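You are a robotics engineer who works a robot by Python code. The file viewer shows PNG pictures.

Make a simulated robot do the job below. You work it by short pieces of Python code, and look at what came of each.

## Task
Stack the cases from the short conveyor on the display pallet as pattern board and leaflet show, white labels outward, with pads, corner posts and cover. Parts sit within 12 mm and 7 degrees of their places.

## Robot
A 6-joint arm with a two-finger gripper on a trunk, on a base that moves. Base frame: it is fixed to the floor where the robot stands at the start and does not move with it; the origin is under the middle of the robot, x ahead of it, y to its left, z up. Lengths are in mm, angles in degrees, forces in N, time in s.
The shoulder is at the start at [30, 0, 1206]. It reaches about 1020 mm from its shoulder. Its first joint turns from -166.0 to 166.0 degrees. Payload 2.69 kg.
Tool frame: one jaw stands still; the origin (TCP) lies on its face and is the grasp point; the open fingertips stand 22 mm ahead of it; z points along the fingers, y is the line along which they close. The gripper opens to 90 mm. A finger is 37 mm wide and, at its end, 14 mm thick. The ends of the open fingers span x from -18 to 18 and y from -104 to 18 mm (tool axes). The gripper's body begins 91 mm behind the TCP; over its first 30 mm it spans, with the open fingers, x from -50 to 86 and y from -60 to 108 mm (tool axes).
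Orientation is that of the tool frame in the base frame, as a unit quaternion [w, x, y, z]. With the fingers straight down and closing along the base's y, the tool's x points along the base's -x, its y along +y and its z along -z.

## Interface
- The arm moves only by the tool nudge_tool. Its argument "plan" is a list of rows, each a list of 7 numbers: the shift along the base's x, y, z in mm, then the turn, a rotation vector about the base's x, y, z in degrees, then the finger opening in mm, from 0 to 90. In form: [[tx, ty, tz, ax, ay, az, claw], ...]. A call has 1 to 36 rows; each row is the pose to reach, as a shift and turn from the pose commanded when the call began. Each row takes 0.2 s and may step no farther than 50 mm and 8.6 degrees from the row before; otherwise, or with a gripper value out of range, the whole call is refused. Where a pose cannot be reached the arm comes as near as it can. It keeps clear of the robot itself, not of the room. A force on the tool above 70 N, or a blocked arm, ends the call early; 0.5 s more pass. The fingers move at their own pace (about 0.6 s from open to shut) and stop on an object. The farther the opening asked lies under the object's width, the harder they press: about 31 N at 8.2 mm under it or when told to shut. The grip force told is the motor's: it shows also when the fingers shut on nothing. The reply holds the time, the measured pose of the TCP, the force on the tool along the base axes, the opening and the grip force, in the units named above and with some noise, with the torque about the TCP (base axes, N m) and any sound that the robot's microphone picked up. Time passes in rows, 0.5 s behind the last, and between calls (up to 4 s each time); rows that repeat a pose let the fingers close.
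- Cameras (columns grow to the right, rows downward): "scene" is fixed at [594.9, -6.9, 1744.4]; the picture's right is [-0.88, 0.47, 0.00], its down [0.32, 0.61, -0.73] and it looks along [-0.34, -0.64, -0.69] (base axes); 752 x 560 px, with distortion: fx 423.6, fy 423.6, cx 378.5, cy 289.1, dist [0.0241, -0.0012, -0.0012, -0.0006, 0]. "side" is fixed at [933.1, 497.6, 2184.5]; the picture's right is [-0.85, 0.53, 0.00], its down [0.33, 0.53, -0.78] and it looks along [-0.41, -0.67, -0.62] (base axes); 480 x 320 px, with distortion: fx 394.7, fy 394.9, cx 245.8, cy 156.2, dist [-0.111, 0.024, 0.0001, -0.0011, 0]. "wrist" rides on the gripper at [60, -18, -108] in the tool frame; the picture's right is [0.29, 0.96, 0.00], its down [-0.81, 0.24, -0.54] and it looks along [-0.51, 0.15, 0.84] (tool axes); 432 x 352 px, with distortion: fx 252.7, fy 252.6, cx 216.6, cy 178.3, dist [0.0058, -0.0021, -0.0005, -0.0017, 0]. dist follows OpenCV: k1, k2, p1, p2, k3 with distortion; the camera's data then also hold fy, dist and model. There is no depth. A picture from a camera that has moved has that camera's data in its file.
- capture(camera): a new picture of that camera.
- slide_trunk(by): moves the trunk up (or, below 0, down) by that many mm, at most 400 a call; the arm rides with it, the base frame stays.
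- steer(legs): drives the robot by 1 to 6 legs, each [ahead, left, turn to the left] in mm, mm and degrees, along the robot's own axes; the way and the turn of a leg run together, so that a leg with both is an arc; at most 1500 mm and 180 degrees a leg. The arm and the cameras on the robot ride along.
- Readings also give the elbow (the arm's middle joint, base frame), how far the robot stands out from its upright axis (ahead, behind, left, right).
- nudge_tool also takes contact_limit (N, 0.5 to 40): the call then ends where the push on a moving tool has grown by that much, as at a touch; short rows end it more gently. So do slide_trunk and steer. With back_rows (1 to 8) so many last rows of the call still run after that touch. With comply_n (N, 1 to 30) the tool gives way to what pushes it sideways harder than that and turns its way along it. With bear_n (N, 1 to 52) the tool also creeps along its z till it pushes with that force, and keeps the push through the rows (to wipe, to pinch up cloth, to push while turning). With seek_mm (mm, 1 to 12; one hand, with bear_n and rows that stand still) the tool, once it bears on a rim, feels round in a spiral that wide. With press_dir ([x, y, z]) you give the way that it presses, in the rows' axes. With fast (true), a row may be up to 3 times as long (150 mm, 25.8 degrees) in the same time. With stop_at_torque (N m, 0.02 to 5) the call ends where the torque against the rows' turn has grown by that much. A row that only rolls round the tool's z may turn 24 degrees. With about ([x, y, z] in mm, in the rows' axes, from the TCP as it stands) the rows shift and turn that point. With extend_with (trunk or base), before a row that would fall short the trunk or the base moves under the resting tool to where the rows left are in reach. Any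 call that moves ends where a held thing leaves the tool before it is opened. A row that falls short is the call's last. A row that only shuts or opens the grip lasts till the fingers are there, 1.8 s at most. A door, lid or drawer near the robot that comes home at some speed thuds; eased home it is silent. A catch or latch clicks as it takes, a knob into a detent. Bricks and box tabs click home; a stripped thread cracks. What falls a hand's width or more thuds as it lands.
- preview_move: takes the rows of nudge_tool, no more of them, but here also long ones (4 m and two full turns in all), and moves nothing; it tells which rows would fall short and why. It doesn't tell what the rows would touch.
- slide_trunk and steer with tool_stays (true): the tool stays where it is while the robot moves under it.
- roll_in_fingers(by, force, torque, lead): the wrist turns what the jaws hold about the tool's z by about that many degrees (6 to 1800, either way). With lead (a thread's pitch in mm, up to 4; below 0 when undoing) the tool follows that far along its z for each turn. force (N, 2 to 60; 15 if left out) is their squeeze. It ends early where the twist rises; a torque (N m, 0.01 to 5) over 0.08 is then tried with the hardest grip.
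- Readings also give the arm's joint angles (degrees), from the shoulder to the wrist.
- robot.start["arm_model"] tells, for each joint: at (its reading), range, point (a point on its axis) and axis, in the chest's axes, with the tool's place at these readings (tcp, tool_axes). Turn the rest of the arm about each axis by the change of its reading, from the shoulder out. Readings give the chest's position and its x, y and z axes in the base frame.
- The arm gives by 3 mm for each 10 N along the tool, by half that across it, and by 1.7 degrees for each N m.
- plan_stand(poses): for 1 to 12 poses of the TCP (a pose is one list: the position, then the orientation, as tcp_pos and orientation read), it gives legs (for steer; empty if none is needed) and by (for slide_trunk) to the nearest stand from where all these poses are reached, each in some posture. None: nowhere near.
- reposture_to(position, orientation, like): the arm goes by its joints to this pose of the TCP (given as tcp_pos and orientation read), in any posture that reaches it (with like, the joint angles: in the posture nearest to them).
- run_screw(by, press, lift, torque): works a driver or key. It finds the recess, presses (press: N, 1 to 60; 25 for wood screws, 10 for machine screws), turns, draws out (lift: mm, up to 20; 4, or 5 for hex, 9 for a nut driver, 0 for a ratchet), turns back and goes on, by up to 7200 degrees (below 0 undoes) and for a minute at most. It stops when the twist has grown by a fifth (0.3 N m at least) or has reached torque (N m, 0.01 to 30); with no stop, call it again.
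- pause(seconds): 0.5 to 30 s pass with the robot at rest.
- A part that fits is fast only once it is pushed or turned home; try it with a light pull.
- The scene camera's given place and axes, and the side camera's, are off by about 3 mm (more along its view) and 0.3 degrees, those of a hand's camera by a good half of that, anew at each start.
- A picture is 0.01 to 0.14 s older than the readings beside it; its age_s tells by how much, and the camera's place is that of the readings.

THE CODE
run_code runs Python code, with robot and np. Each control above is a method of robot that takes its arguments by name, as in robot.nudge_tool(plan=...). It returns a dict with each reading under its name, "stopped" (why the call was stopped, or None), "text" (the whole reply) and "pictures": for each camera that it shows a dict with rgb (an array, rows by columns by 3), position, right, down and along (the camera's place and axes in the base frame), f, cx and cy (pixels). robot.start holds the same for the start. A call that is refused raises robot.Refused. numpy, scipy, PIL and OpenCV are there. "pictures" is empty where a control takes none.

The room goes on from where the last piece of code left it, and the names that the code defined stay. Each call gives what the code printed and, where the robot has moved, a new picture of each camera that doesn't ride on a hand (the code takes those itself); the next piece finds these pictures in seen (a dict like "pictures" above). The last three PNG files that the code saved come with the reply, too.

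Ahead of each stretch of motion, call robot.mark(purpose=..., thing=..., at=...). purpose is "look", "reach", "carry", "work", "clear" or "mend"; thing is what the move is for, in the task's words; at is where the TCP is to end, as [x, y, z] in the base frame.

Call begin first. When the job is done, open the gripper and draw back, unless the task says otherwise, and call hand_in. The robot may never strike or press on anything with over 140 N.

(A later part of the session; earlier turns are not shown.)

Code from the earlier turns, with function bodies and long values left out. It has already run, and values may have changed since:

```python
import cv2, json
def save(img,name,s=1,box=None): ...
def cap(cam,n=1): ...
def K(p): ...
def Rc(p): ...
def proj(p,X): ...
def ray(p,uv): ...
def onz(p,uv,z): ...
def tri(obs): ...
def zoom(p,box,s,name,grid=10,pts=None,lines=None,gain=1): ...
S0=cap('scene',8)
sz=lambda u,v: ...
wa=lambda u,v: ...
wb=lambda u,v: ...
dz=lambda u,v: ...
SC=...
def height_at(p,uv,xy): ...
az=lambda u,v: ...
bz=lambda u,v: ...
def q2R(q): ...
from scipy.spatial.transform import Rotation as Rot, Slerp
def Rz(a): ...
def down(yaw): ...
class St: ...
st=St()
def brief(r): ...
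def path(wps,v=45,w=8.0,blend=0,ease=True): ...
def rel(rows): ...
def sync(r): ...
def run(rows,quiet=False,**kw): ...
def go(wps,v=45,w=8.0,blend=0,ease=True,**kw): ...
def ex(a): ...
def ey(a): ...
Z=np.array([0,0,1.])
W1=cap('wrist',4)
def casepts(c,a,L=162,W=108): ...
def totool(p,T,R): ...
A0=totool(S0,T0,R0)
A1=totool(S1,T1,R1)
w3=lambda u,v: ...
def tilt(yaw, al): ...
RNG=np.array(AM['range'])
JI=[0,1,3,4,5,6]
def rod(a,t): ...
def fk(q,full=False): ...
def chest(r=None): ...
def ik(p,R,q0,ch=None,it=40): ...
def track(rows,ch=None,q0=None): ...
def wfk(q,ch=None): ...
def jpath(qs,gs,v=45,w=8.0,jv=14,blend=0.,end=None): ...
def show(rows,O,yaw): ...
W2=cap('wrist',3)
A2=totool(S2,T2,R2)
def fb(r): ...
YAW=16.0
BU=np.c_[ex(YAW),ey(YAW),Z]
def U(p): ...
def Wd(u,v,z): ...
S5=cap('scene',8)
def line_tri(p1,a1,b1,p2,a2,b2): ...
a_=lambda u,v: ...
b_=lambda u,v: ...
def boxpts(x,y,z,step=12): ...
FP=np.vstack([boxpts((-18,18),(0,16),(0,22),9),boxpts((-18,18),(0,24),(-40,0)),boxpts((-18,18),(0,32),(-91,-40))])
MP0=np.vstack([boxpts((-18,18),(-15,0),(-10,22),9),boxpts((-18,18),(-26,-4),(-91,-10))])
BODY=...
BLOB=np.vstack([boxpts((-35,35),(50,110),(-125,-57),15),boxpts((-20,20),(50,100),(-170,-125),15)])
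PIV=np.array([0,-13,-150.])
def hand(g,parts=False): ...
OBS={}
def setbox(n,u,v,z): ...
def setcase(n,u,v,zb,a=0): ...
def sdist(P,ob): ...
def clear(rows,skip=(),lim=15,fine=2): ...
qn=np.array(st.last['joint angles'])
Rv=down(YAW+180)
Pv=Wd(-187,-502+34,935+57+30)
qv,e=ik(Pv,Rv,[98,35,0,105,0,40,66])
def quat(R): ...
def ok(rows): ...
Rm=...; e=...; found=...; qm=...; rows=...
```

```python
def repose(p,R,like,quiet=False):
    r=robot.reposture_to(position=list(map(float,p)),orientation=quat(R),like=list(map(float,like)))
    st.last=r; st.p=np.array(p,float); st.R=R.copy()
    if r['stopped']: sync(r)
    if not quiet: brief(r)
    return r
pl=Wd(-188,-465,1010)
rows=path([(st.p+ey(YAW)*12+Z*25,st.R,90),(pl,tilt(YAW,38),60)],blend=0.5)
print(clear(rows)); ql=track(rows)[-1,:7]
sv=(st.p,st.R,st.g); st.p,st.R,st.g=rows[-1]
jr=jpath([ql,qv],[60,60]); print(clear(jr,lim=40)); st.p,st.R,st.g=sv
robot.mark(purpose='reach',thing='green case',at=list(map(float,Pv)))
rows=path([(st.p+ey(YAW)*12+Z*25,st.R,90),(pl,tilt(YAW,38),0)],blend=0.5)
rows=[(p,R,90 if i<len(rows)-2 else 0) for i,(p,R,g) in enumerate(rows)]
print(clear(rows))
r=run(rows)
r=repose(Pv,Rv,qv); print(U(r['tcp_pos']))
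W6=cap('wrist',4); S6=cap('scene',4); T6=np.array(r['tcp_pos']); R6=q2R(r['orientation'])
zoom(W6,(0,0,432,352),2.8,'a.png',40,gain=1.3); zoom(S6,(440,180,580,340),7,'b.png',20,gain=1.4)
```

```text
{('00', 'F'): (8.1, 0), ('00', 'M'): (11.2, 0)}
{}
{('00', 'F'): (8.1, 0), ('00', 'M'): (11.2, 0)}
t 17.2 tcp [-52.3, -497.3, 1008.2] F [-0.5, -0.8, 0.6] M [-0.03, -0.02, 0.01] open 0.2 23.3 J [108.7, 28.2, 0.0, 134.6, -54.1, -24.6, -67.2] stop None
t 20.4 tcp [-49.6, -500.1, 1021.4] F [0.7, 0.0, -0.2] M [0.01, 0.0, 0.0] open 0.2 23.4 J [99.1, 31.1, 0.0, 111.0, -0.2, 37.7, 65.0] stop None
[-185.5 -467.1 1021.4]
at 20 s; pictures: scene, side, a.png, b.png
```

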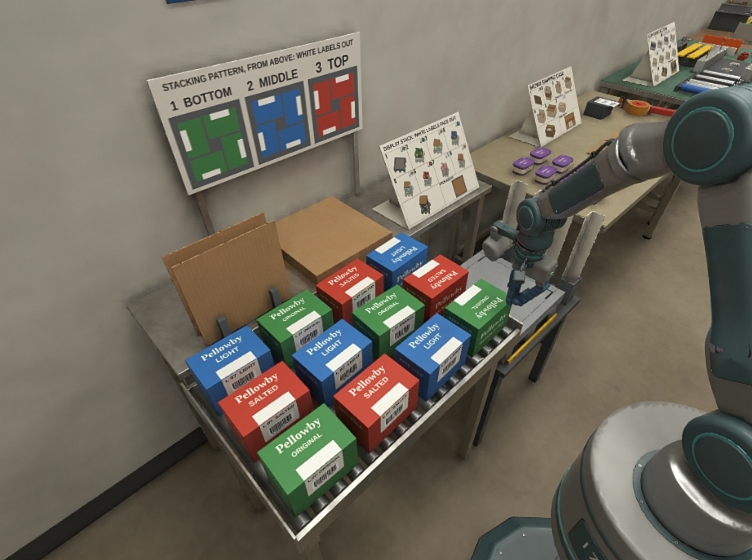

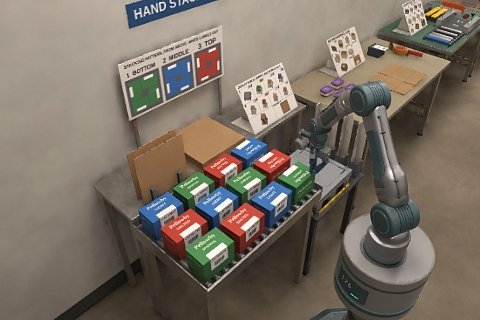

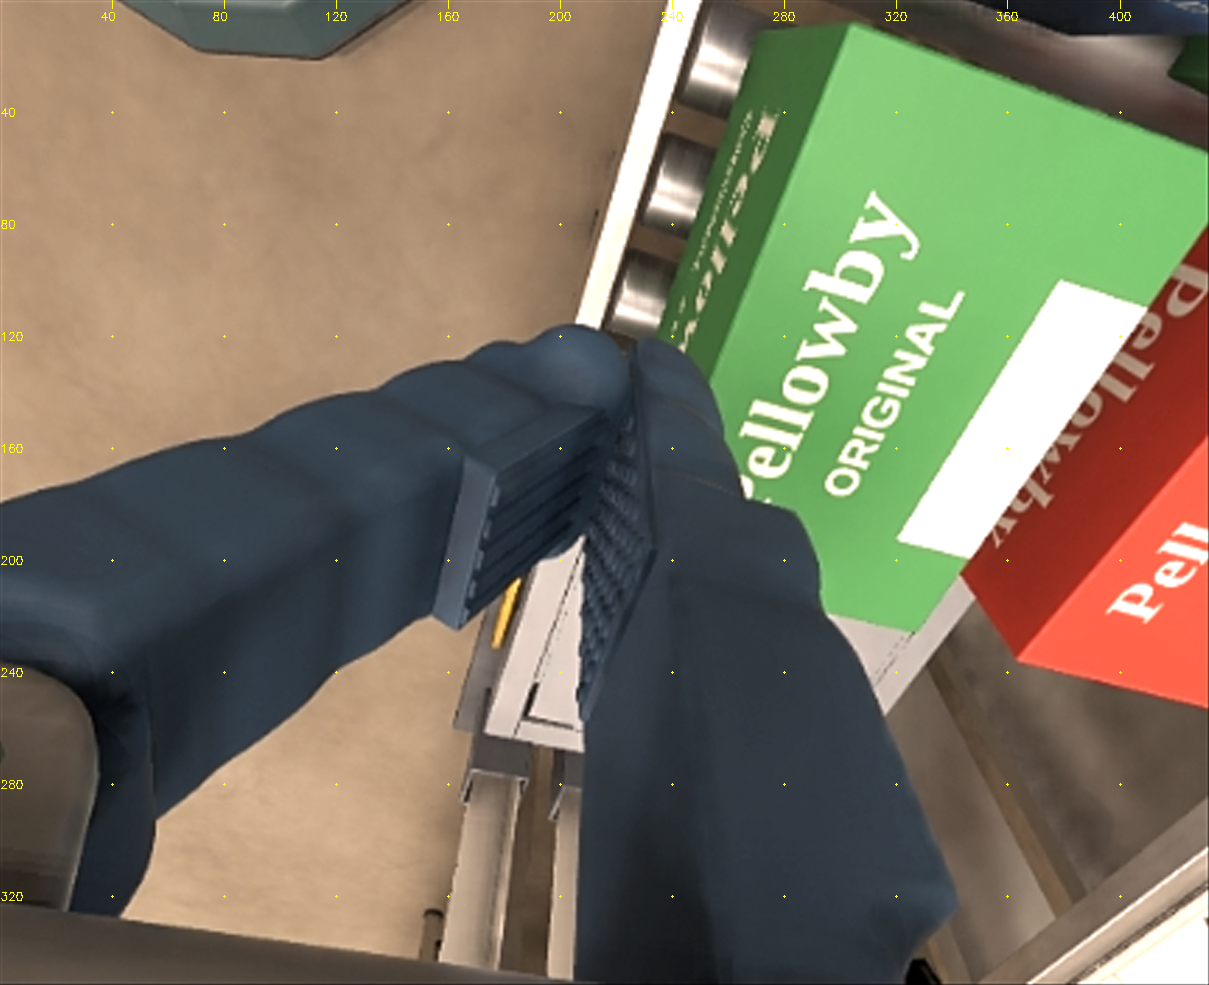

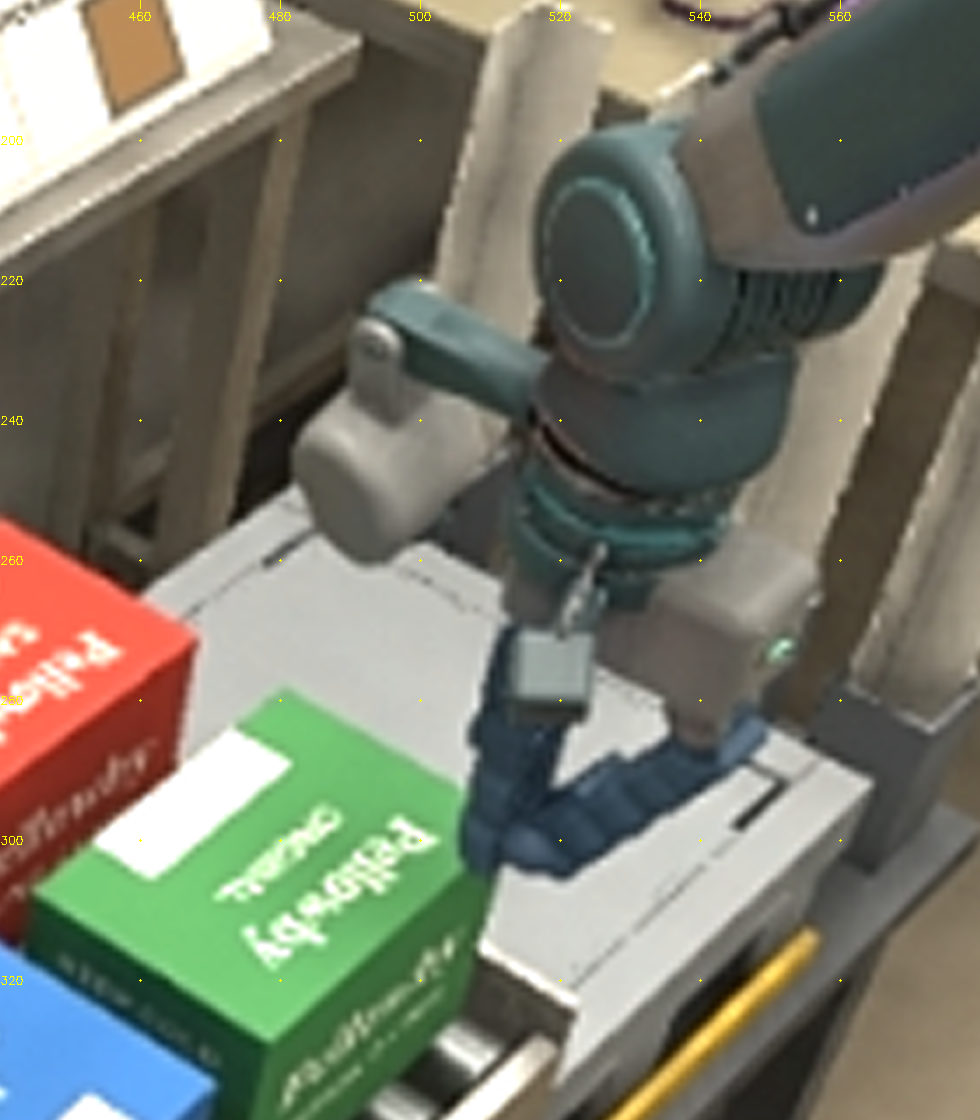

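```python
for n,a,b in [('pal',w3(486,733),az(623,660)),('slot',w3(528,716),az(566,660)),('slot end',w3(537,684),az(527,692)),('plate',w3(454,725),az(703,693))]:
    X,e=tri([(W6,a),(S5,b)]); print(n,U(X),e)
A6=totool(S6,T6,R6)
print('bolt',tri([(A0,np.array((579,156))),(A1,np.array((549.5,267))),(A6,np.array((493.7,229)))]))
polys={'A0':(A0,[(470+u/6,60+v/6) for u,v in [(447,818),(470,765),(520,715),(560,683),(640,675),(715,680),(728,730),(700,785),(640,822),(575,840),(565,860),(530,873),(495,860),(488,838)]]),
'A1':(A1,[(455+u/10,245+v/10) for u,v in [(703,505),(720,455),(770,395),(840,345),(1000,295),(1025,330),(1025,395),(950,455),(835,520),(820,545),(780,560),(750,540),(715,530)]]),
'A2':(A2,[(420+u/6,230+v/6) for u,v in [(680,780),(683,740),(700,730),(720,697),(770,686),(840,705),(848,760),(840,815),(815,833),(700,812)]]),
'A6':(A6,[(440+u/7,180+v/7) for u,v in [(295,460),(305,430),(350,392),(420,380),(520,410),(500,455),(440,505),(400,555),(370,562),(335,548),(305,505)]])}
G=np.array(np.meshgrid(np.arange(-90,91,3.),np.arange(30,140,3.),np.arange(-150,-20,3.),indexing='ij')).reshape(3,-1).T
m=np.ones(len(G),bool)
from matplotlib.path import Path
for n,(A,pl_) in polys.items():
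    m&=Path(pl_).contains_points(proj(A,G))
Bv=G[m]; print(len(Bv),Bv.min(0),Bv.max(0))
for z in np.unique(Bv[:,2])[::-1][:14]:
    s=Bv[Bv[:,2]==z]; print(z,s[:,0].min(),s[:,0].max(),s[:,1].min(),s[:,1].max())
```

```text
pal [-687.3 -499.5  680.3] [array([ 0. , -0.2]), array([ 0.1, -0.2])]
slot [-694.3 -538.7  646.7] [array([-0. ,  0.4]), array([-0.1,  0.2])]
slot end [-607.4 -529.9  681.2] [array([ 0.1, -0.3]), array([ 0.2, -0.2])]
plate [-837.6 -473.6  559.6] [array([-0. ,  0.3]), array([-0.1,  0.2])]
bolt (array([   0.7,   85.9, -154.3]), [array([4.5, 0.7]), array([1.9, 0.8]), array([4.9, 0.8])])
Traceback (most recent call last):
  File "code27", line 12, in <module>
    from matplotlib.path import Path
ModuleNotFoundError: No module named 'matplotlib'
at 20 s; pictures: none, as the robot has not moved
```

```python
m=np.ones(len(G),bool)
for n,(A,pl_) in polys.items():
    mk=np.zeros((560*4,752*4),np.uint8); cv2.fillPoly(mk,[np.round(np.array(pl_)*4).astype(np.int32)],1); mk=cv2.dilate(mk,np.ones((5,5),np.uint8))
    uv=np.round(proj(A,G)*4).astype(int); m&=mk[uv[:,1].clip(0,2239),uv[:,0].clip(0,3007)]>0
Bv=G[m]; print(len(Bv),Bv.min(0),Bv.max(0))
for z in np.unique(Bv[:,2])[::-1][:18]:
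    s=Bv[Bv[:,2]==z]; print(z,s[:,0].min(),s[:,0].max(),s[:,1].min(),s[:,1].max())
# case 00 from this wrist picture
print(U(onz(W6,[w3(852,23),w3(1209,152),w3(717,365),w3(917,632),w3(1146,307)],935)))
print(U(tri([(W6,w3(852,23)),(S6,np.array((440+269/7,180+1040/7)))])[0]),U(tri([(W6,w3(917,632)),(S6,np.array((440+283/7,180+688/7)))])[0]))
print(U(onz(W6,[w3(705,0),w3(598,325),w3(673,0),w3(576,322)],818)), U(onz(W6,[w3(760,32),w3(659,335)],822)))
```

```text
4246 [ -57.   63. -132.] [ 39. 111. -60.]
-60.0 -12.0 -12.0 81.0 81.0
-63.0 -18.0 -6.0 78.0 84.0
-66.0 -21.0 0.0 78.0 84.0
-69.0 -27.0 6.0 75.0 87.0
-72.0 -30.0 12.0 72.0 87.0
-75.0 -33.0 15.0 72.0 90.0
-78.0 -36.0 18.0 69.0 93.0
-81.0 -39.0 21.0 69.0 96.0
-84.0 -42.0 24.0 66.0 96.0
-87.0 -45.0 27.0 66.0 99.0
-90.0 -48.0 33.0 63.0 99.0
-93.0 -51.0 33.0 63.0 102.0
-96.0 -54.0 36.0 63.0 102.0
-99.0 -57.0 36.0 63.0 102.0
-102.0 -54.0 39.0 63.0 105.0
-105.0 -54.0 39.0 66.0 105.0
-108.0 -54.0 36.0 66.0 105.0
-111.0 -51.0 33.0 69.0 108.0
[[-107.6 -501.8  935. ]
 [-105.9 -598.3  935. ]
 [-192.7 -502.9  935. ]
 [-268.2 -611.8  935. ]
 [-142.6 -609.8  935. ]]
[-107.3 -503.7  934.1] [-274.8 -619.3  926.6]
[[-104.6 -479.6  818. ]
 [-229.9 -476.6  818. ]
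 [-107.9 -468.6  818. ]
 [-231.5 -466.8  818. ]] [[-107.9 -501.6  822. ]
 [-225.  -503.6  822. ]]
at 20 s; pictures: none, as the robot has not moved
```

```python
for a,b in [((517,159.4),(496.8,266.2)),((512.2,173.8),(493.5,277.5)),((523.4,180.8),(503.7,283.2)),((527.6,165.4),(507.5,272.5))]:
    o=[]
    for A,uv in((A0,a),(A1,b)):
        d=ray(A,uv)[0]; o.append(A['position']+d*(-50-A['position'][0])/d[0])
    print(o,tri([(A0,np.array(a)),(A1,np.array(b))])[0])
# closed moving finger from S6 (near side x=+18)
for uv in [(440+752/7,180+735/7),(440+560/7,180+872/7),(440+700/7,180+745/7),(440+815/7,180+570/7)]:
    d=ray(A6,uv)[0]; print('M',A6['position']+d*(18-A6['position'][0])/d[0])
EXU=ex(YAW);EYU=ey(YAW)
RF0=np.c_[EYU,EXU,-Z]
def rollpose(u,v,z,phi,o,zb=33,yc=-38):
    # case centre at u; edge (v,z) touches the case's bottom o from its near face
    R=rod(-EXU,np.radians(phi))@RF0
    return Wd(u,v,z)-R@np.array([-18.5-o,yc,zb]),R
def stand(u,v,dz,head=0): return (Wd(u,v,1205.6+dz),Rz(head))
def seq(poses,ch,q0=None):
    c,C=ch; d=C.T@(poses[0][0]-c); q=np.array([-np.degrees(np.arctan2(d[1],d[0])),30,0,100,0,50,0.]) if q0 is None else q0
    if q0 is None:
        xt=C.T@poses[0][1][:,0]; q[6]=(-97+(q[0]-97)*-1-np.degrees(np.arctan2(-xt[1],-xt[0]))+180)%360-180
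    out=[]
    for p,R in poses:
        q,e=ik(p,R,q,ch,60); out.append(np.r_[q,e*300])
    return np.array(out)
def margin(Q):
    m=np.minimum(Q[:,JI]-RNG[JI,0],RNG[JI,1]-Q[:,JI]).min(0)
    return round(m.min()),JI[m.argmin()],round(np.abs(Q[:,5]).min()),round(Q[:,7].max())
PK=[rollpose(-186,-469,820,f,35) for f in range(0,96,8)]
DR=[rollpose(-560,-499,680,f,25) for f in range(0,96,8)]
for bu,bv in [(0,0),(100,0),(100,-100),(0,-100),(0,100),(-100,0),(-750,0),(-750,-100),(-850,-100)]:
  for dz in(-270,):
    ch=stand(bu,bv,dz); Q1=seq(PK,ch);Q2=seq(DR,ch)
    print(bu,bv,dz,margin(Q1),margin(Q2),Q1[0,JI].round(),Q1[-1,JI].round(),Q2[0,JI].round(),Q2[-1,JI].round())
```

```text
[array([ -50. ,  -10.8, -119.8]), array([ -50. ,  -13.7, -128.5])] [ -35.1  -22.4 -112.6]
[array([-50., -14., -89.]), array([-50. , -14.8, -93.3])] [-43.8 -18.6 -86. ]
[array([-50. ,  17.1, -89.3]), array([-50. ,  13.1, -93.6])] [-38.3   7.4 -81.9]
[array([ -50. ,   17.4, -120.4]), array([ -50. ,   15. , -127.4])] [ -37.9    8.5 -114.5]
M [ 18.  -65.2 -93.3]
M [ 18.  -21.1  -0.2]
M [ 18.  -51.1 -79.7]
M [  18.   -65.5 -160.2]
0 0 -270 (-22, 6, 17, 0) (15, 6, 36, 0) [ 97.  16. 118.  -0.  47. -23.] [ 117.   54.  146.  136.  103. -194.] [125.  60.  61.  -0.  59. -51.] [ 142.   79.   77.  109.   79. -157.]
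100 0 -270 (-14, 6, 24, 0) (17, 3, 48, 11) [108.  21. 109.  -0.  50. -34.] [ 130.   53.  135.  124.   92. -186.] [129.  80.  19.  -0.  81. -55.] [ 145.   90.   47.  103.   76. -139.]
100 -100 -270 (-22, 6, 27, 0) (10, 0, 48, 0) [116.  12. 123.  -0.  45. -42.] [ 146.   53.  142.  108.   92. -194.] [136.  65.  50.  -0.  65. -62.] [ 154.   86.   57.   97.   82. -144.]
0 -100 -270 (-37, 6, 20, 0) (11, 6, 36, 0) [104.   5. 132.  -0.  43. -30.] [ 137.   59.  154.  114.  102. -209.] [132.  51.  79.  -0.  50. -58.] [ 152.   77.   83.  101.   84. -161.]
0 100 -270 (-12, 6, 14, 0) (20, 6, 37, 0) [ 93.  27. 100.  -0.  53. -19.] [ 105.   53.  134.  149.   94. -184.] [119.  77.  24.  -0.  78. -45.] [ 134.   84.   65.  115.   73. -152.]
-100 0 -270 (-21, 6, 9, 0) (1, 6, 28, 0) [ 85.  12. 123.   0.  46. -11.] [  96.   58.  153.  155.  117. -193.] [119.  49.  83.  -0.  48. -45.] [ 138.   74.   96.  115.   84. -171.]
-750 0 -270 (21, 6, 47, 0) (-23, 6, 11, 0) [20. 50. 58.  0. 72. 54.] [   2.   64.   86. -105.   79.  151.] [ 50.  34. 114.   0.  32.  24.] [  32.   74.  128. -136.  104.  195.]
-750 -100 -270 (18, 6, 49, 0) (-37, 6, 9, 0) [12. 41. 74.  0. 65. 61.] [ -7.  62.  91. -97.  84. 154.] [ 44.  27. 130.   0.  23.  29.] [  15.   78.  135. -118.  105.  209.]
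-850 -100 -270 (32, 5, 59, 0) (-25, 6, 15, 0) [ 9. 58. 42.  0. 80. 65.] [ -8.  72.  66. -94.  83. 138.] [ 34.  32. 120.   0.  29.  40.] [   6.   73.  125. -112.   95.  197.]
at 20 s; pictures: none, as the robot has not moved
```

```python
PK=[rollpose(-186,-469,820,f,35,28) for f in (0,15,30,45,60,75,90)]
for dz in(-270,-150):
  for bv in(-150,-50,50,150):
    print(dz,bv,[ (bu,margin(seq(PK,stand(bu,bv,dz)))) for bu in (100,200,300,400,-600,-750)])
for zz in (680,797,914):
  DR=[rollpose(-560,-499 if zz==680 else -539,zz,f,25,28) for f in (0,15,30,45,60,75,90)]
  for bv in(-150,-50,50):
    print('drop',zz,bv,[ (bu,margin(seq(DR,stand(bu,bv,-270)))) for bu in (-100,0,100,200)])
```

```text
-270 -150 [(100, (-25, 6, 30, 0)), (200, (-10, 6, 36, 0)), (300, (4, 6, 42, 0)), (400, (4, 0, 50, 0)), (-600, (-3, 6, 38, 0)), (-750, (17, 6, 50, 0))]
-270 -50 [(100, (-19, 6, 25, 0)), (200, (-6, 6, 32, 0)), (300, (6, 6, 39, 0)), (400, (14, 0, 48, 0)), (-600, (-1, 6, 35, 0)), (-750, (19, 6, 48, 0))]
-270 50 [(100, (-10, 6, 22, 0)), (200, (-1, 6, 30, 0)), (300, (10, 6, 38, 0)), (400, (23, 0, 46, 0)), (-600, (4, 6, 34, 0)), (-750, (22, 6, 46, 0))]
-270 150 [(100, (-3, 6, 23, 0)), (200, (4, 6, 30, 0)), (300, (15, 6, 36, 0)), (400, (-50, 3, 59, 34)), (-600, (9, 6, 32, 0)), (-750, (-52, 3, 59, 30))]
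-150 -150 [(100, (-32, 6, 14, 0)), (200, (-17, 6, 21, 0)), (300, (-2, 6, 30, 0)), (400, (4, 0, 41, 0)), (-600, (-10, 6, 25, 0)), (-750, (13, 6, 40, 0))]
-150 -50 [(100, (-25, 6, 15, 0)), (200, (-13, 6, 23, 0)), (300, (1, 6, 31, 0)), (400, (14, 0, 40, 0)), (-600, (-7, 6, 27, 0)), (-750, (15, 6, 39, 0))]
-150 50 [(100, (-16, 6, 19, 0)), (200, (-6, 6, 23, 0)), (300, (5, 6, 30, 0)), (400, (20, 6, 40, 0)), (-600, (-1, 6, 26, 0)), (-750, (19, 6, 40, 0))]
-150 150 [(100, (-7, 6, 16, 0)), (200, (0, 6, 23, 0)), (300, (11, 6, 32, 0)), (400, (-46, 3, 59, 21)), (-600, (5, 6, 26, 0)), (-750, (-47, 3, 59, 17))]
drop 680 -150 [(-100, (-5, 6, 27, 0)), (0, (8, 0, 37, 0)), (100, (7, 0, 48, 0)), (200, (-5, 3, 66, 34))]
drop 680 -50 [(-100, (-2, 6, 28, 0)), (0, (12, 6, 36, 0)), (100, (15, 0, 48, 0)), (200, (-6, 3, 66, 66))]
drop 680 50 [(-100, (4, 6, 27, 0)), (0, (17, 6, 37, 0)), (100, (-33, 3, 67, 37)), (200, (-5, 3, 65, 117))]
drop 797 -150 [(-100, (1, 6, 36, 0)), (0, (12, 0, 44, 0)), (100, (10, 0, 55, 0)), (200, (-16, 3, 81, 50))]
drop 797 -50 [(-100, (5, 6, 35, 0)), (0, (18, 6, 44, 0)), (100, (-46, 3, 72, 12)), (200, (-6, 3, 70, 95))]
drop 797 50 [(-100, (10, 6, 34, 0)), (0, (17, 3, 42, 0)), (100, (-32, 3, 64, 71)), (200, (-5, 3, 65, 148))]
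drop 914 -150 [(-100, (11, 6, 48, 0)), (0, (12, 0, 55, 0)), (100, (10, 0, 63, 0)), (200, (-19, 3, 81, 75))]
drop 914 -50 [(-100, (14, 6, 43, 0)), (0, (21, 0, 50, 0)), (100, (-48, 3, 73, 39)), (200, (-5, 3, 70, 119))]
drop 914 50 [(-100, (17, 6, 39, 0)), (0, (-62, 3, 63, 25)), (100, (-36, 3, 65, 95)), (200, (-5, 3, 66, 170))]
at 20 s; pictures: none, as the robot has not moved
```

```python
def forkpose(u,v,z,a=0):
    # vertical fork; (u,v) = middle between the fingers, z = tip height; a = turn from the standard heading
    R=Rz(a)@RF0; return Wd(u,v,z)-R@np.array([0,-38,22]),R
sq=[forkpose(-186,-635,960),forkpose(-186,-635,875),forkpose(-186,-570,875),forkpose(-186,-570,955),forkpose(-186,-420,955)]
sq+=[rollpose(-186,-469,820,f,30,zb) for f,zb in((0,22),(15,22),(30,22),(45,45),(60,45),(75,45),(90,45))]
for bu,bv in[(300,-140),(330,-140),(360,-140),(360,-170),(380,-170),(330,-100)]:
    Q=seq(sq,stand(bu,bv,-270,-74)); print(bu,bv,margin(Q),Q[0,JI].round(),Q[-1,JI].round())
for zz in (680,797,914):
  DR=[rollpose(-540,-499 if zz==680 else -539,zz,f,25,45) for f in (0,15,30,45,60,75,90)]
  for bv in(-170,-140,-100):
    print('drop',zz,bv,[ (bu,margin(seq(DR,stand(bu,bv,-270,-74)))) for bu in (-50,0,50,100)])
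```

```text
300 -140 (1, 6, 40, 0) [ 44.  36.  63.   0.  81. -44.] [  88.   55.  116.   92.   90. -171.]
330 -140 (5, 6, 42, 0) [ 46.  40.  56.   0.  84. -46.] [  88.   57.  111.   92.   90. -167.]
360 -140 (9, 6, 45, 0) [ 48.  45.  47.   0.  88. -48.] [  88.   58.  105.   92.   89. -163.]
360 -170 (9, 6, 46, 0) [ 50.  41.  55.   0.  84. -50.] [  92.   58.  105.   89.   90. -163.]
380 -170 (12, 6, 47, 0) [ 51.  44.  49.   0.  87. -51.] [  91.   59.  101.   89.   90. -160.]
330 -100 (5, 6, 41, 0) [ 44.  47.  44.   0.  89. -44.] [  83.   57.  110.   96.   88. -167.]
drop 680 -170 [(-50, (-6, 6, 28, 0)), (0, (2, 6, 33, 0)), (50, (9, 6, 38, 0)), (100, (18, 6, 44, 0))]
drop 680 -140 [(-50, (-5, 6, 28, 0)), (0, (2, 6, 33, 0)), (50, (10, 6, 39, 0)), (100, (18, 6, 44, 0))]
drop 680 -100 [(-50, (-5, 6, 29, 0)), (0, (3, 6, 34, 0)), (50, (10, 6, 38, 0)), (100, (19, 6, 43, 0))]
drop 797 -170 [(-50, (0, 6, 39, 0)), (0, (7, 6, 43, 0)), (50, (14, 6, 47, 0)), (100, (21, 6, 52, 0))]
drop 797 -140 [(-50, (1, 6, 38, 0)), (0, (8, 6, 42, 0)), (50, (15, 6, 47, 0)), (100, (22, 6, 51, 0))]
drop 797 -100 [(-50, (2, 6, 37, 0)), (0, (9, 6, 41, 0)), (50, (15, 6, 46, 0)), (100, (23, 6, 51, 0))]
drop 914 -170 [(-50, (11, 6, 51, 0)), (0, (17, 6, 55, 0)), (50, (23, 6, 59, 0)), (100, (28, 5, 62, 0))]
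drop 914 -140 [(-50, (11, 6, 50, 0)), (0, (17, 6, 54, 0)), (50, (23, 6, 57, 0)), (100, (29, 6, 61, 0))]
drop 914 -100 [(-50, (12, 6, 49, 0)), (0, (18, 6, 52, 0)), (50, (24, 6, 55, 0)), (100, (28, 5, 59, 0))]
at 20 s; pictures: none, as the robot has not moved
```

```python
def basepose():
    x,y,h=st.last['robot x, y, heading']; return U([x,y,0])[:2],h
def drive(u,v,head=-74,stay=False,quiet=False,**kw):
    x,y,h=st.last['robot x, y, heading']; d=Rz(h).T@(Wd(u,v,0)-np.array([x,y,0])); th=np.radians(head-h)
    if abs(th)>1e-3:
        A=np.array([[np.sin(th),np.cos(th)-1],[1-np.cos(th),np.sin(th)]])/th; d=np.linalg.solve(A,d[:2])
    if stay: kw['tool_stays']=True
    r=robot.steer(legs=[[float(d[0]),float(d[1]),float(head-h)]],**kw); st.last=r; sync(r)
    if not quiet: brief(r); print('  base',*basepose(),'tcp',U(r['tcp_pos']))
    return r
def trunk(by,stay=True):
    r=robot.slide_trunk(by=float(by),**({'tool_stays':True} if stay else {})); st.last=r; sync(r); brief(r); print('  chest',r['chest position'],r['trunk travel left (down, up)']); return r
pg,Rg=forkpose(-186,-635,875)
robot.mark(purpose='reach',thing='green case',at=list(map(float,pg)))
r=drive(360,-160,stay=True)
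r=trunk(-268)
print(r['text'])
```

```text
t 31.6 tcp [-75.6, -483.3, 1021.8] F [-0.1, -0.5, -0.4] M [0.0, 0.0, 0.0] open 0.2 23.2 J [62.8, 42.3, 0.0, 89.0, 0.0, 48.4, 27.3] stop None
  base [ 356.4 -157. ] -76.7 tcp [-205.9 -443.7 1021.8]
t 36.0 tcp [-75.6, -483.5, 1022.7] F [-0.3, -0.3, 0.9] M [-0.03, -0.01, 0.0] open 0.2 23.1 J [62.7, 29.4, 0.0, 68.1, 0.0, 82.2, 27.3] stop None
  chest [381.5, -57.7, 938.3] [-7.0, 533.0]
time: 36.0
tcp_pos: [-75.6, -483.5, 1022.7]
orientation: [0.0, 0.993, 0.114, -0.001]
force: [-0.3, -0.3, 0.9]
ft_torque: [-0.03, -0.01, 0.0]
opening: 0.2
grip_force: 23.1
joint angles: [62.7, 29.4, 0.0, 68.1, 0.0, 82.2, 27.3]
elbow: [213.3, -236.4, 1272.8]
trunk travel left (down, up): [-7.0, 533.0]
robot x, y, heading: [385.9, -52.6, -76.6]
stands out: [428.0, 270.0, 270.0, 610.0]
chest position: [381.5, -57.7, 938.3]
chest axes: [[0.2276, -0.9738, -0.0017], [0.9738, 0.2276, 0.0026], [-0.0021, -0.0023, 1.0]]
at 36 s; pictures: scene, side
```

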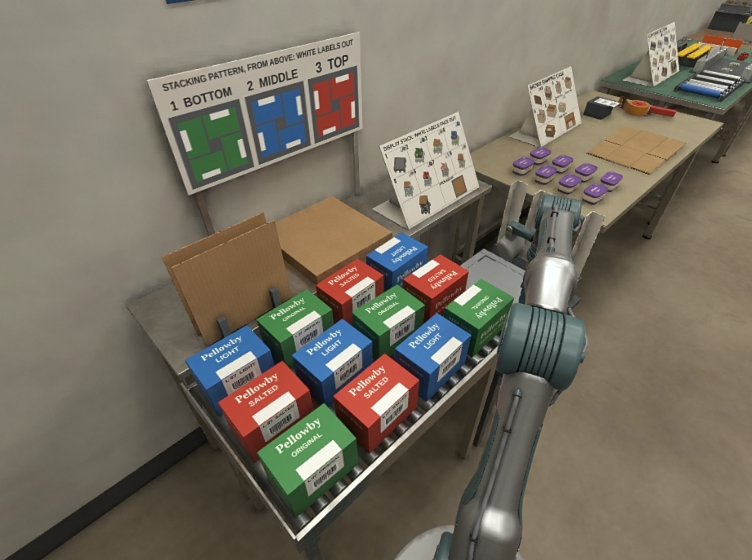

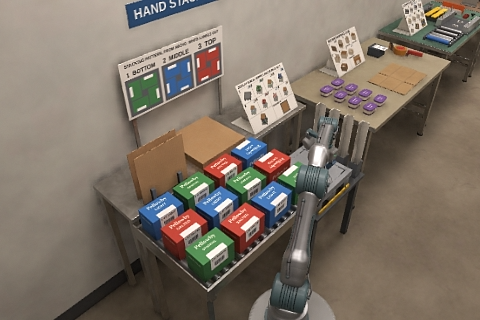

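```python
def pose(r=None):
    r=r or st.last; return np.array(r['tcp_pos'],float),q2R(r['orientation'])
def forkat(r=None):
    p,R=pose(r); return U(p+R@np.array([0,-38,22]))
def wire(ob):
    c,h,a=ob; L=[]
    V=lambda s:BU@(c+Rz(a)@(h*np.array(s)))
    for zz in(-1,1): L.append([V((x,y,zz)) for x,y in[(-1,-1),(-1,1),(1,1),(1,-1),(-1,-1)]])
    for x in(-1,1):
        for y in(-1,1): L.append([V((x,y,-1)),V((x,y,1))])
    return L
def plines(p,Ls):
    out=[]
    for L in Ls:
        L=np.array(L)
        for a,b in zip(L[:-1],L[1:]):
            X=a+(b-a)*np.linspace(0,1,13)[:,None]; Y=(X-p['position'])@Rc(p).T
            m=(Y[:,2]>15)&(np.abs(Y[:,0])<1.5*Y[:,2])&(np.abs(Y[:,1])<1.5*Y[:,2])
            if m.sum()>1: out.append(proj(p,X[m]))
    return out
def look(names=(),s=2.4,name='a.png',gain=1.3,top=True,extra=()):
    w=cap('wrist',3); Ls=list(extra)
    for n in names: Ls+=[wire(OBS[n])[1]] if top else wire(OBS[n])
    zoom(w,(0,0,432,352),s,name,40,lines=plines(w,Ls),gain=gain); return w
setcase('00',-188,-557,822,-0.7)
p1,R1_=forkpose(-188,-635,968)
rows=path([(p1,R1_,90)]); print(clear(rows,lim=30))
r=run(rows); print(forkat())
W7=look(['00','10','20'])
```

```text
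{}
t 39.9 tcp [29.8, -651.0, 989.8] F [0.0, -0.2, -1.0] M [0.02, -0.01, -0.01] open 88.1 0.0 J [45.7, 39.9, 0.0, 55.2, -0.1, 84.8, -48.4] stop None
[-188.8 -633.8  967.8]
at 40 s; pictures: scene, side, a.png
```

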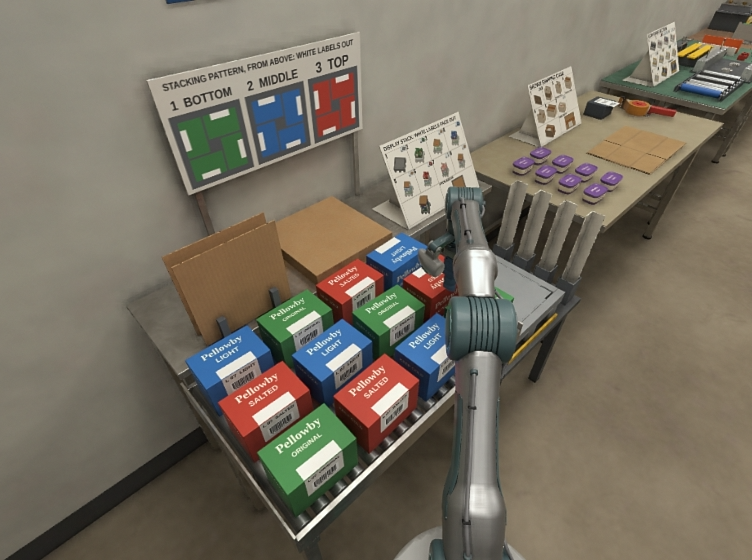

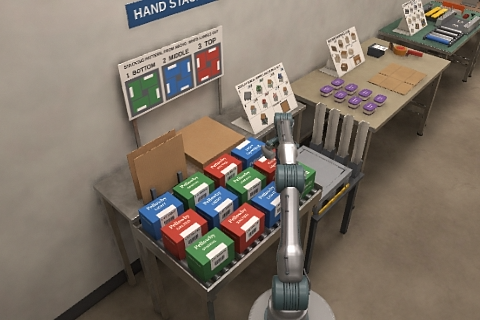

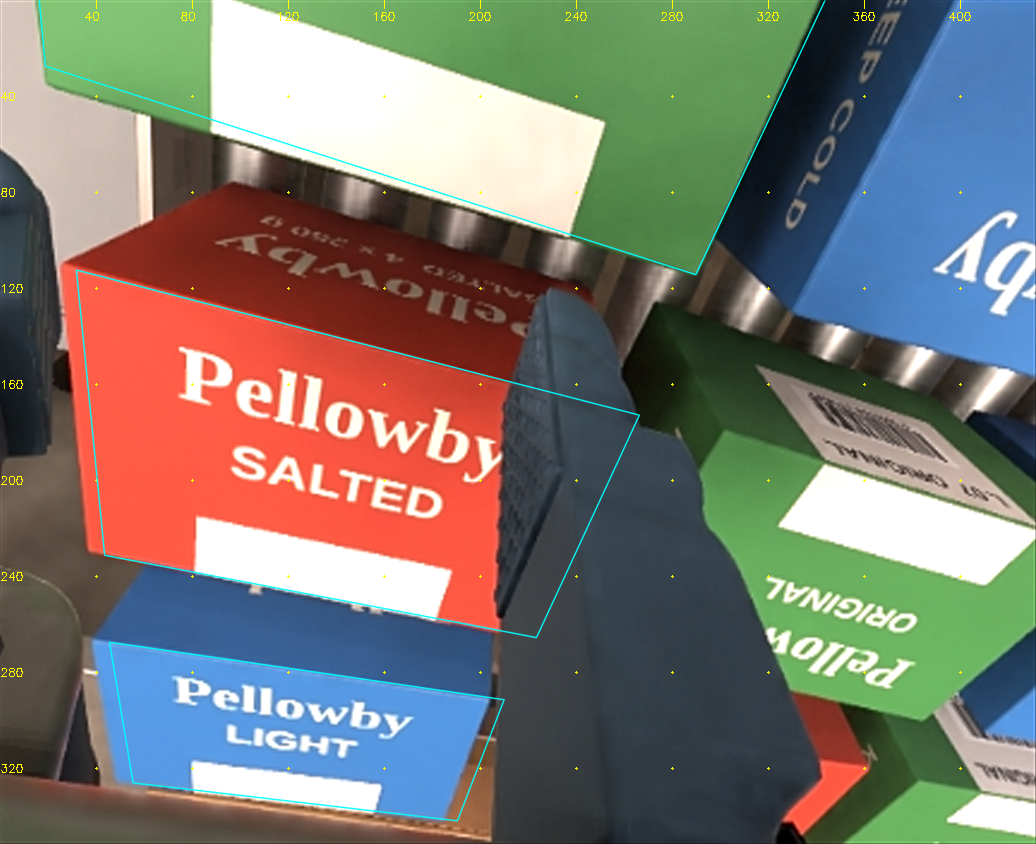

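```python
def fu(r): print('  F',U(r['force']),'M',U(r['ft_torque']).round(2).tolist(),'fork',forkat(r),'open',r['opening'])
def err(): return st.p-pose()[0]
setcase('00',-187.5,-557,822,0.7)
e0=err()
p2,_=forkpose(-193,-635,863)
rows=path([(p2+e0,R1_,70)],v=30); print(clear(rows))
r=run(rows); fu(r)
robot.mark(purpose='work',thing='green case',at=list(map(float,forkpose(-193,-572,863)[0])))
r=go([(st.p+EYU*25,st.R,70)],v=10); fu(r)
r=go([(st.p+EYU*20,st.R,70)],v=10,ease=False); fu(r)
W8=look([])
```

```text
{('00', 'F'): (6.3, 1), ('10', 'F'): (4.3, 4), ('00', 'M'): (5.3, 2), ('10', 'M'): (4.7, 4), ('00', 'blob'): (7.3, 4), ('01', 'blob'): (7.2, 4), ('10', 'blob'): (7.2, 4), ('11', 'blob'): (7.2, 4)}
t 41.9 tcp [28.9, -652.6, 884.0] F [0.1, -0.4, 0.9] M [0.01, -0.01, 0.0] open 69.8 0.0 J [45.7, 42.6, 0.0, 66.5, -0.1, 70.8, -48.4] stop None
  F [-0.  -0.4  0.9] M [0.01, -0.01, 0.0] fork [-190.1 -635.1  861.9] open 69.8
t 43.2 tcp [19.8, -629.0, 885.0] F [1.7, -4.0, 1.0] M [-0.01, 0.03, 0.2] open 69.8 0.1 J [47.5, 40.0, 0.0, 71.2, -0.1, 68.7, -50.4] stop None
  F [ 0.5 -4.3  1. ] M [-0.0, 0.03, 0.2] fork [-192.3 -610.1  862.9] open 69.8
t 43.9 tcp [13.3, -610.1, 884.8] F [0.8, -4.2, -0.3] M [0.0, 0.01, 0.14] open 69.8 0.0 J [48.9, 38.2, 0.0, 74.3, -0.1, 67.3, -51.8] stop None
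  F [-0.4 -4.3 -0.3] M [0.0, 0.01, 0.14] fork [-193.3 -590.2  862.7] open 69.8
at 44 s; pictures: scene, side, a.png
```

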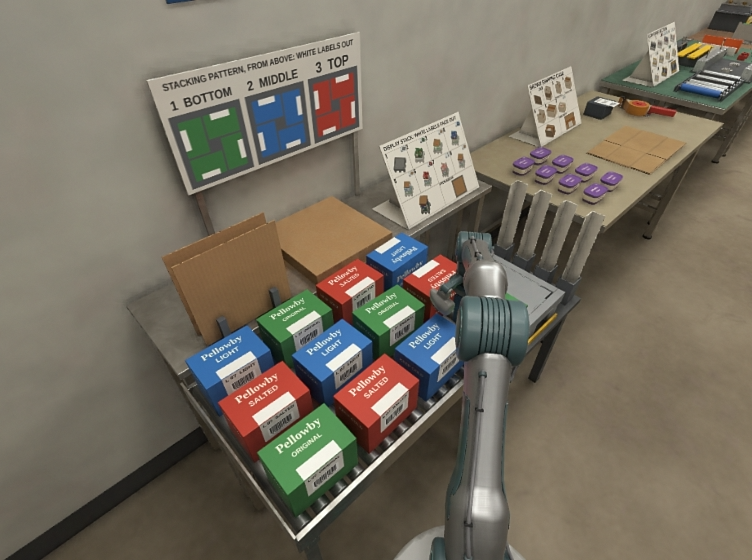

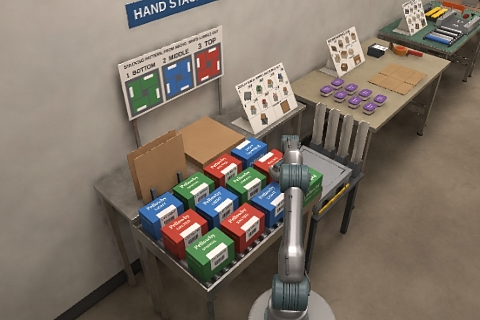

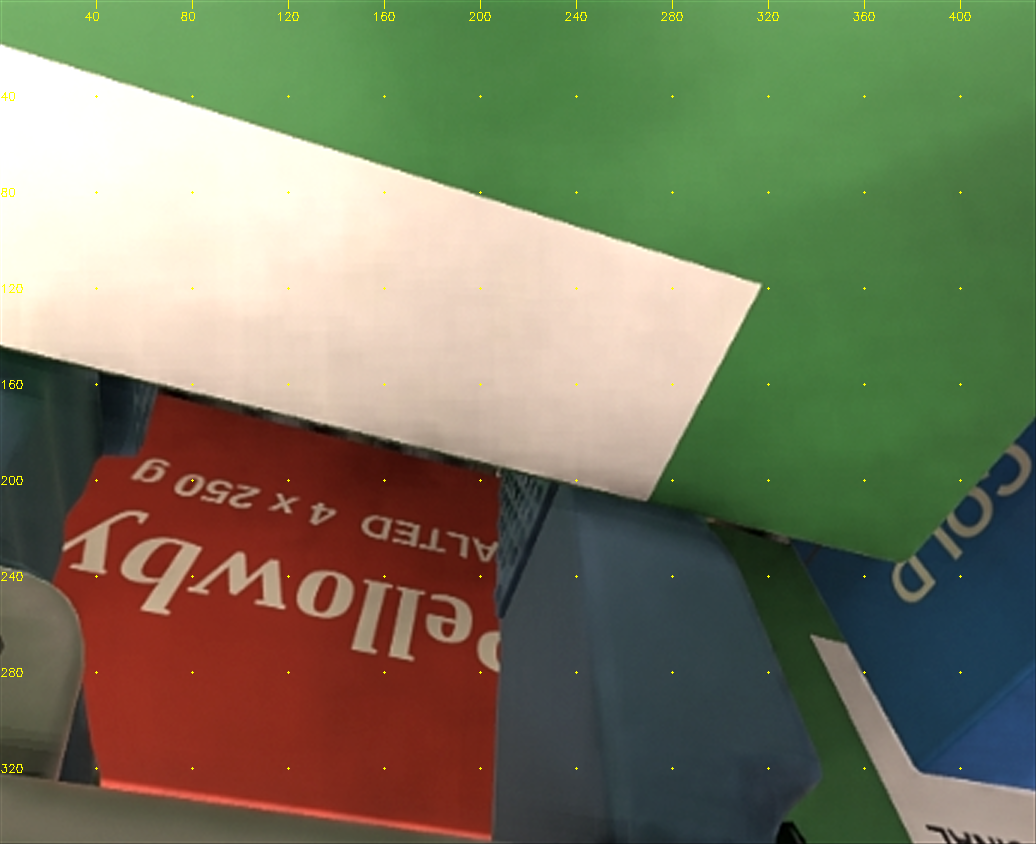

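```python
z2=lambda u,v:np.array([u/2.4,v/2.4])
print(U(onz(W8,[z2(0,345),z2(649,500),z2(898,561),z2(762,284)],935)))
r=go([(st.p+EYU*18,st.R,70)],v=8); fu(r)
fk0=forkat(); vface=fk0[1]+18.5+109.5; setcase('00',-189,vface-54.75,822,0)
p3,_=forkpose(-189,vface+18.5+6,962)
robot.mark(purpose='reach',thing='green case',at=list(map(float,forkpose(-189,vface+21,830)[0])))
rows=path([(st.p-EYU*4+Z*30,st.R,70),(st.p-EYU*4+Z*100,st.R,80),(p3,R1_,90)],v=40,blend=0.4); print(clear(rows))
r=run(rows); fu(r)
W9=look(['00','10'],top=False,extra=[[Wd(-300,-469,818),Wd(0,-469,818)]])
```

```text
[[-215.1 -570.   935. ]
 [-145.  -569.6  935. ]
 [-110.6 -569.7  935. ]
 [-145.2 -542.2  935. ]]
t 45.2 tcp [8.9, -593.6, 885.8] F [0.5, -4.2, 2.1] M [0.01, 0.12, 0.26] open 69.8 1.0 J [50.0, 36.6, 0.0, 77.2, -0.2, 66.1, -53.0] stop None
  F [-0.7 -4.2  2.1] M [0.04, 0.11, 0.26] fork [-193.1 -573.1  863.8] open 69.8
{('00', 'F'): (1.5, 0), ('00', 'M'): (1.5, 0), ('00', 'blob'): (14.1, 0), ('01', 'blob'): (13.7, 0)}
t 47.2 tcp [-29.3, -446.0, 985.4] F [0.0, 0.3, 0.1] M [-0.01, -0.03, 0.0] open 90.2 0.1 J [62.6, 21.2, 0.0, 86.7, 0.2, 72.1, -65.7] stop None
  F [0.1 0.3 0.1] M [-0.02, -0.03, 0.0] fork [-189.1 -420.8  963.4] open 90.2
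at 47 s; pictures: scene, side, a.png
```

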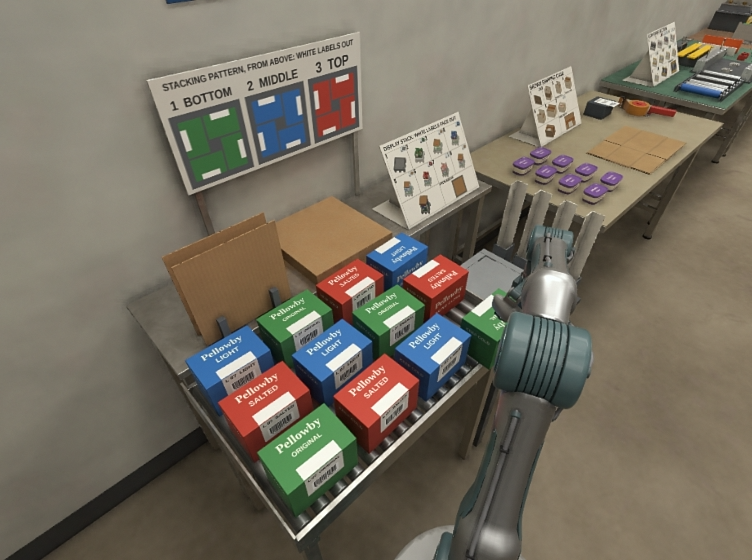

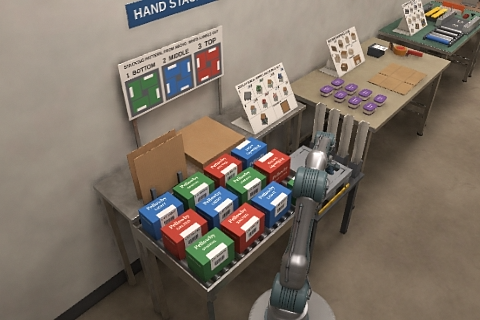

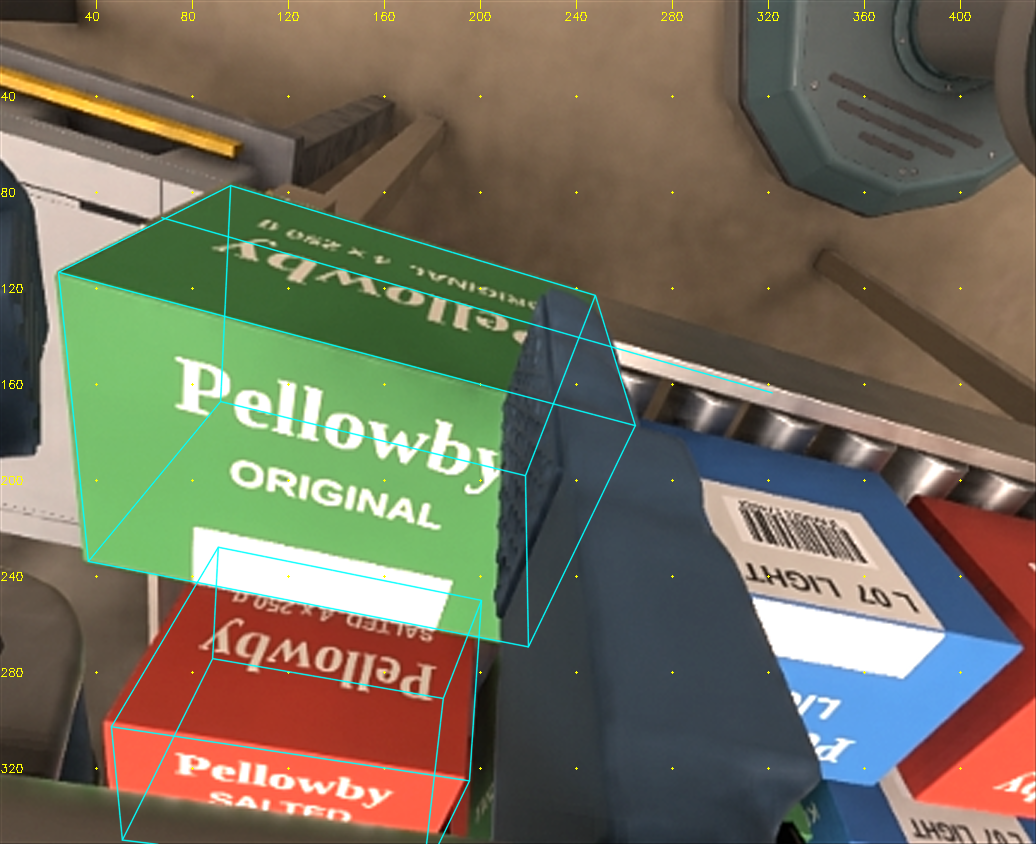

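```python
print(vface)
p4,_=forkpose(-189,vface+18.5+2.5,848)
r=go([(p4+err(),R1_,90)],v=35); fu(r)
r=run([(st.p-Z*d,st.R,90) for d in np.arange(4,37,4)],contact_limit=2.5); fu(r)
W10=look(['00'],top=False)
```

```text
-445.07331788442855
t 48.6 tcp [-29.8, -447.5, 867.0] F [-0.2, -0.2, -0.1] M [0.02, 0.0, 0.01] open 90.2 0.0 J [62.5, 27.2, 0.0, 96.5, 0.0, 56.4, -65.5] stop None
  F [-0.2 -0.1 -0.1] M [0.02, -0.01, 0.01] fork [-189.9 -422.   844.8] open 90.2
t 50.5 tcp [-30.3, -449.3, 850.4] F [-0.2, 0.0, 0.9] M [0.02, -0.03, -0.01] open 90.2 0.1 J [62.3, 28.4, 0.0, 97.6, 0.1, 54.1, -65.4] stop stopped in row 7: the force on the tool changed by as much as was asked; the commanded pose now lies on the row's line, as far along as the tool got
  F [-0.2  0.1  0.9] M [0.01, -0.03, -0.01] fork [-190.9 -423.7  828.3] open 90.2
at 50 s; pictures: scene, side, a.png
```

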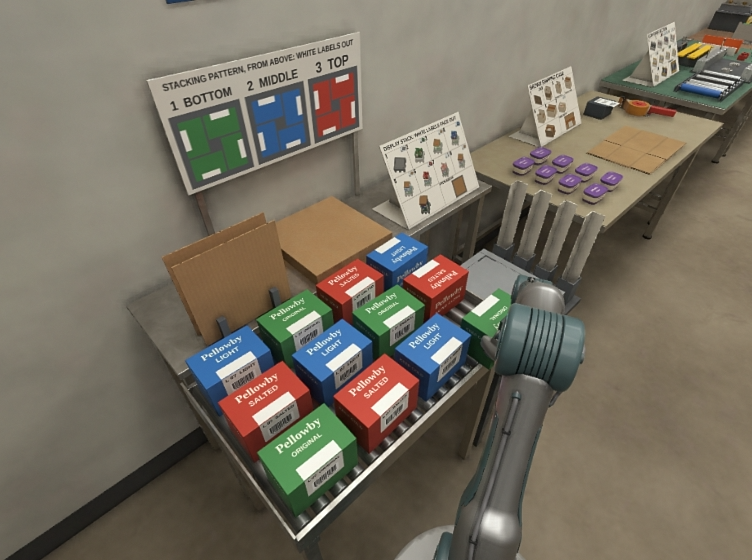

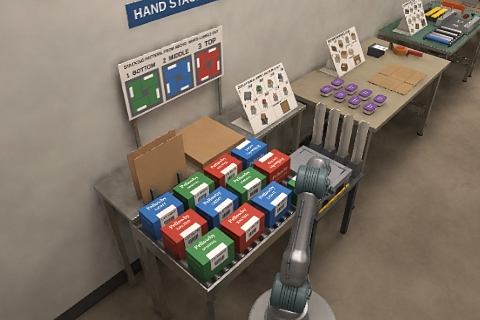

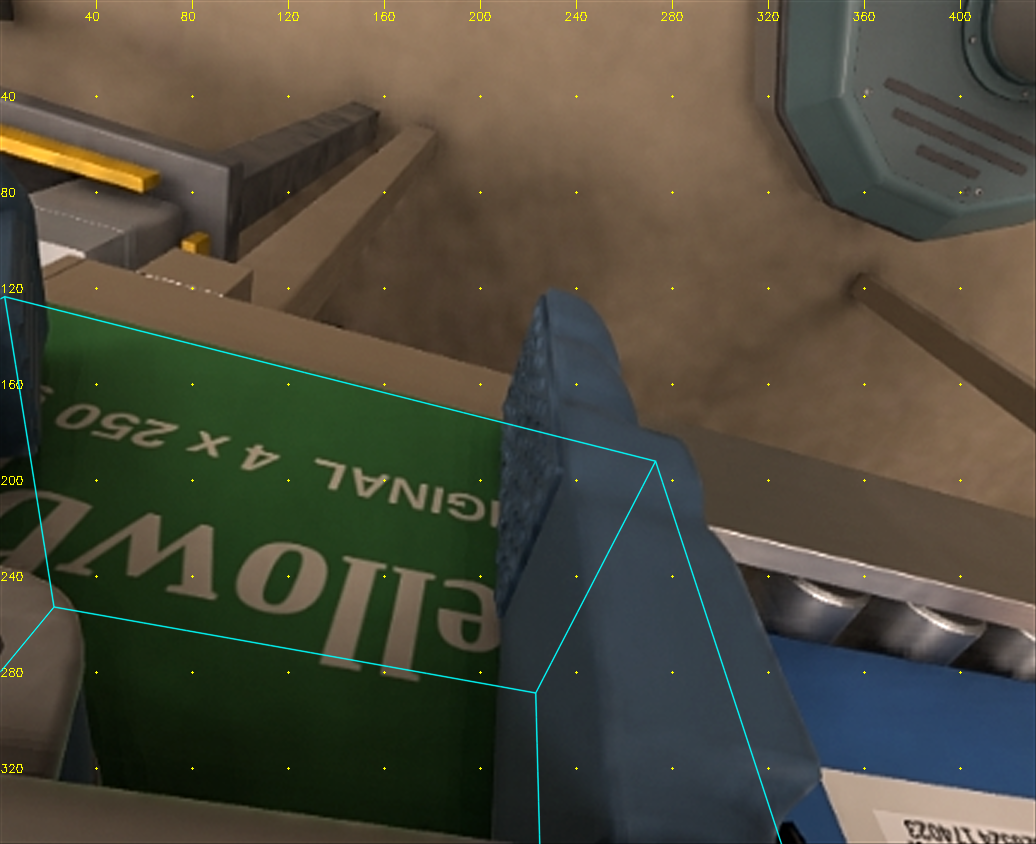

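```python
def ft_tool(r):
    p,R=pose(r); return R.T@np.array(r['force']),R.T@np.array(r['ft_torque'])
robot.mark(purpose='carry',thing='green case',at=list(map(float,rollpose(-189,-450,830,90,24,45)[0])))
r=run([(st.p-Z*2.5,st.R,90)]*3); fu(r)
F,M=ft_tool(r); print(F,M.round(3).tolist(), r['text'].split('\n')[4])
Mm=M*1000; zc=-85; print('contact x,y',(zc*F[0]-Mm[1])/F[2],(Mm[0]+zc*F[1])/F[2])
W11=look(['00'],top=False)
```

```text
t 51.1 tcp [-28.6, -447.9, 847.6] F [-1.2, -0.8, 5.2] M [-0.12, -0.03, -0.05] open 90.2 0.0 J [62.4, 28.3, 0.0, 97.9, 0.2, 53.7, -65.5] stop None
  F [-1.4 -0.4  5.2] M [-0.12, 0.0, -0.05] fork [-188.9 -422.7  825.5] open 90.2
[-0.5 -1.4 -5.2] [0.004, -0.124, 0.05] mean force: [-0.83, -0.33, 5.05]
contact x,y -31.24494744356267 -23.059773693492247
at 51 s; pictures: scene, side, a.png
```

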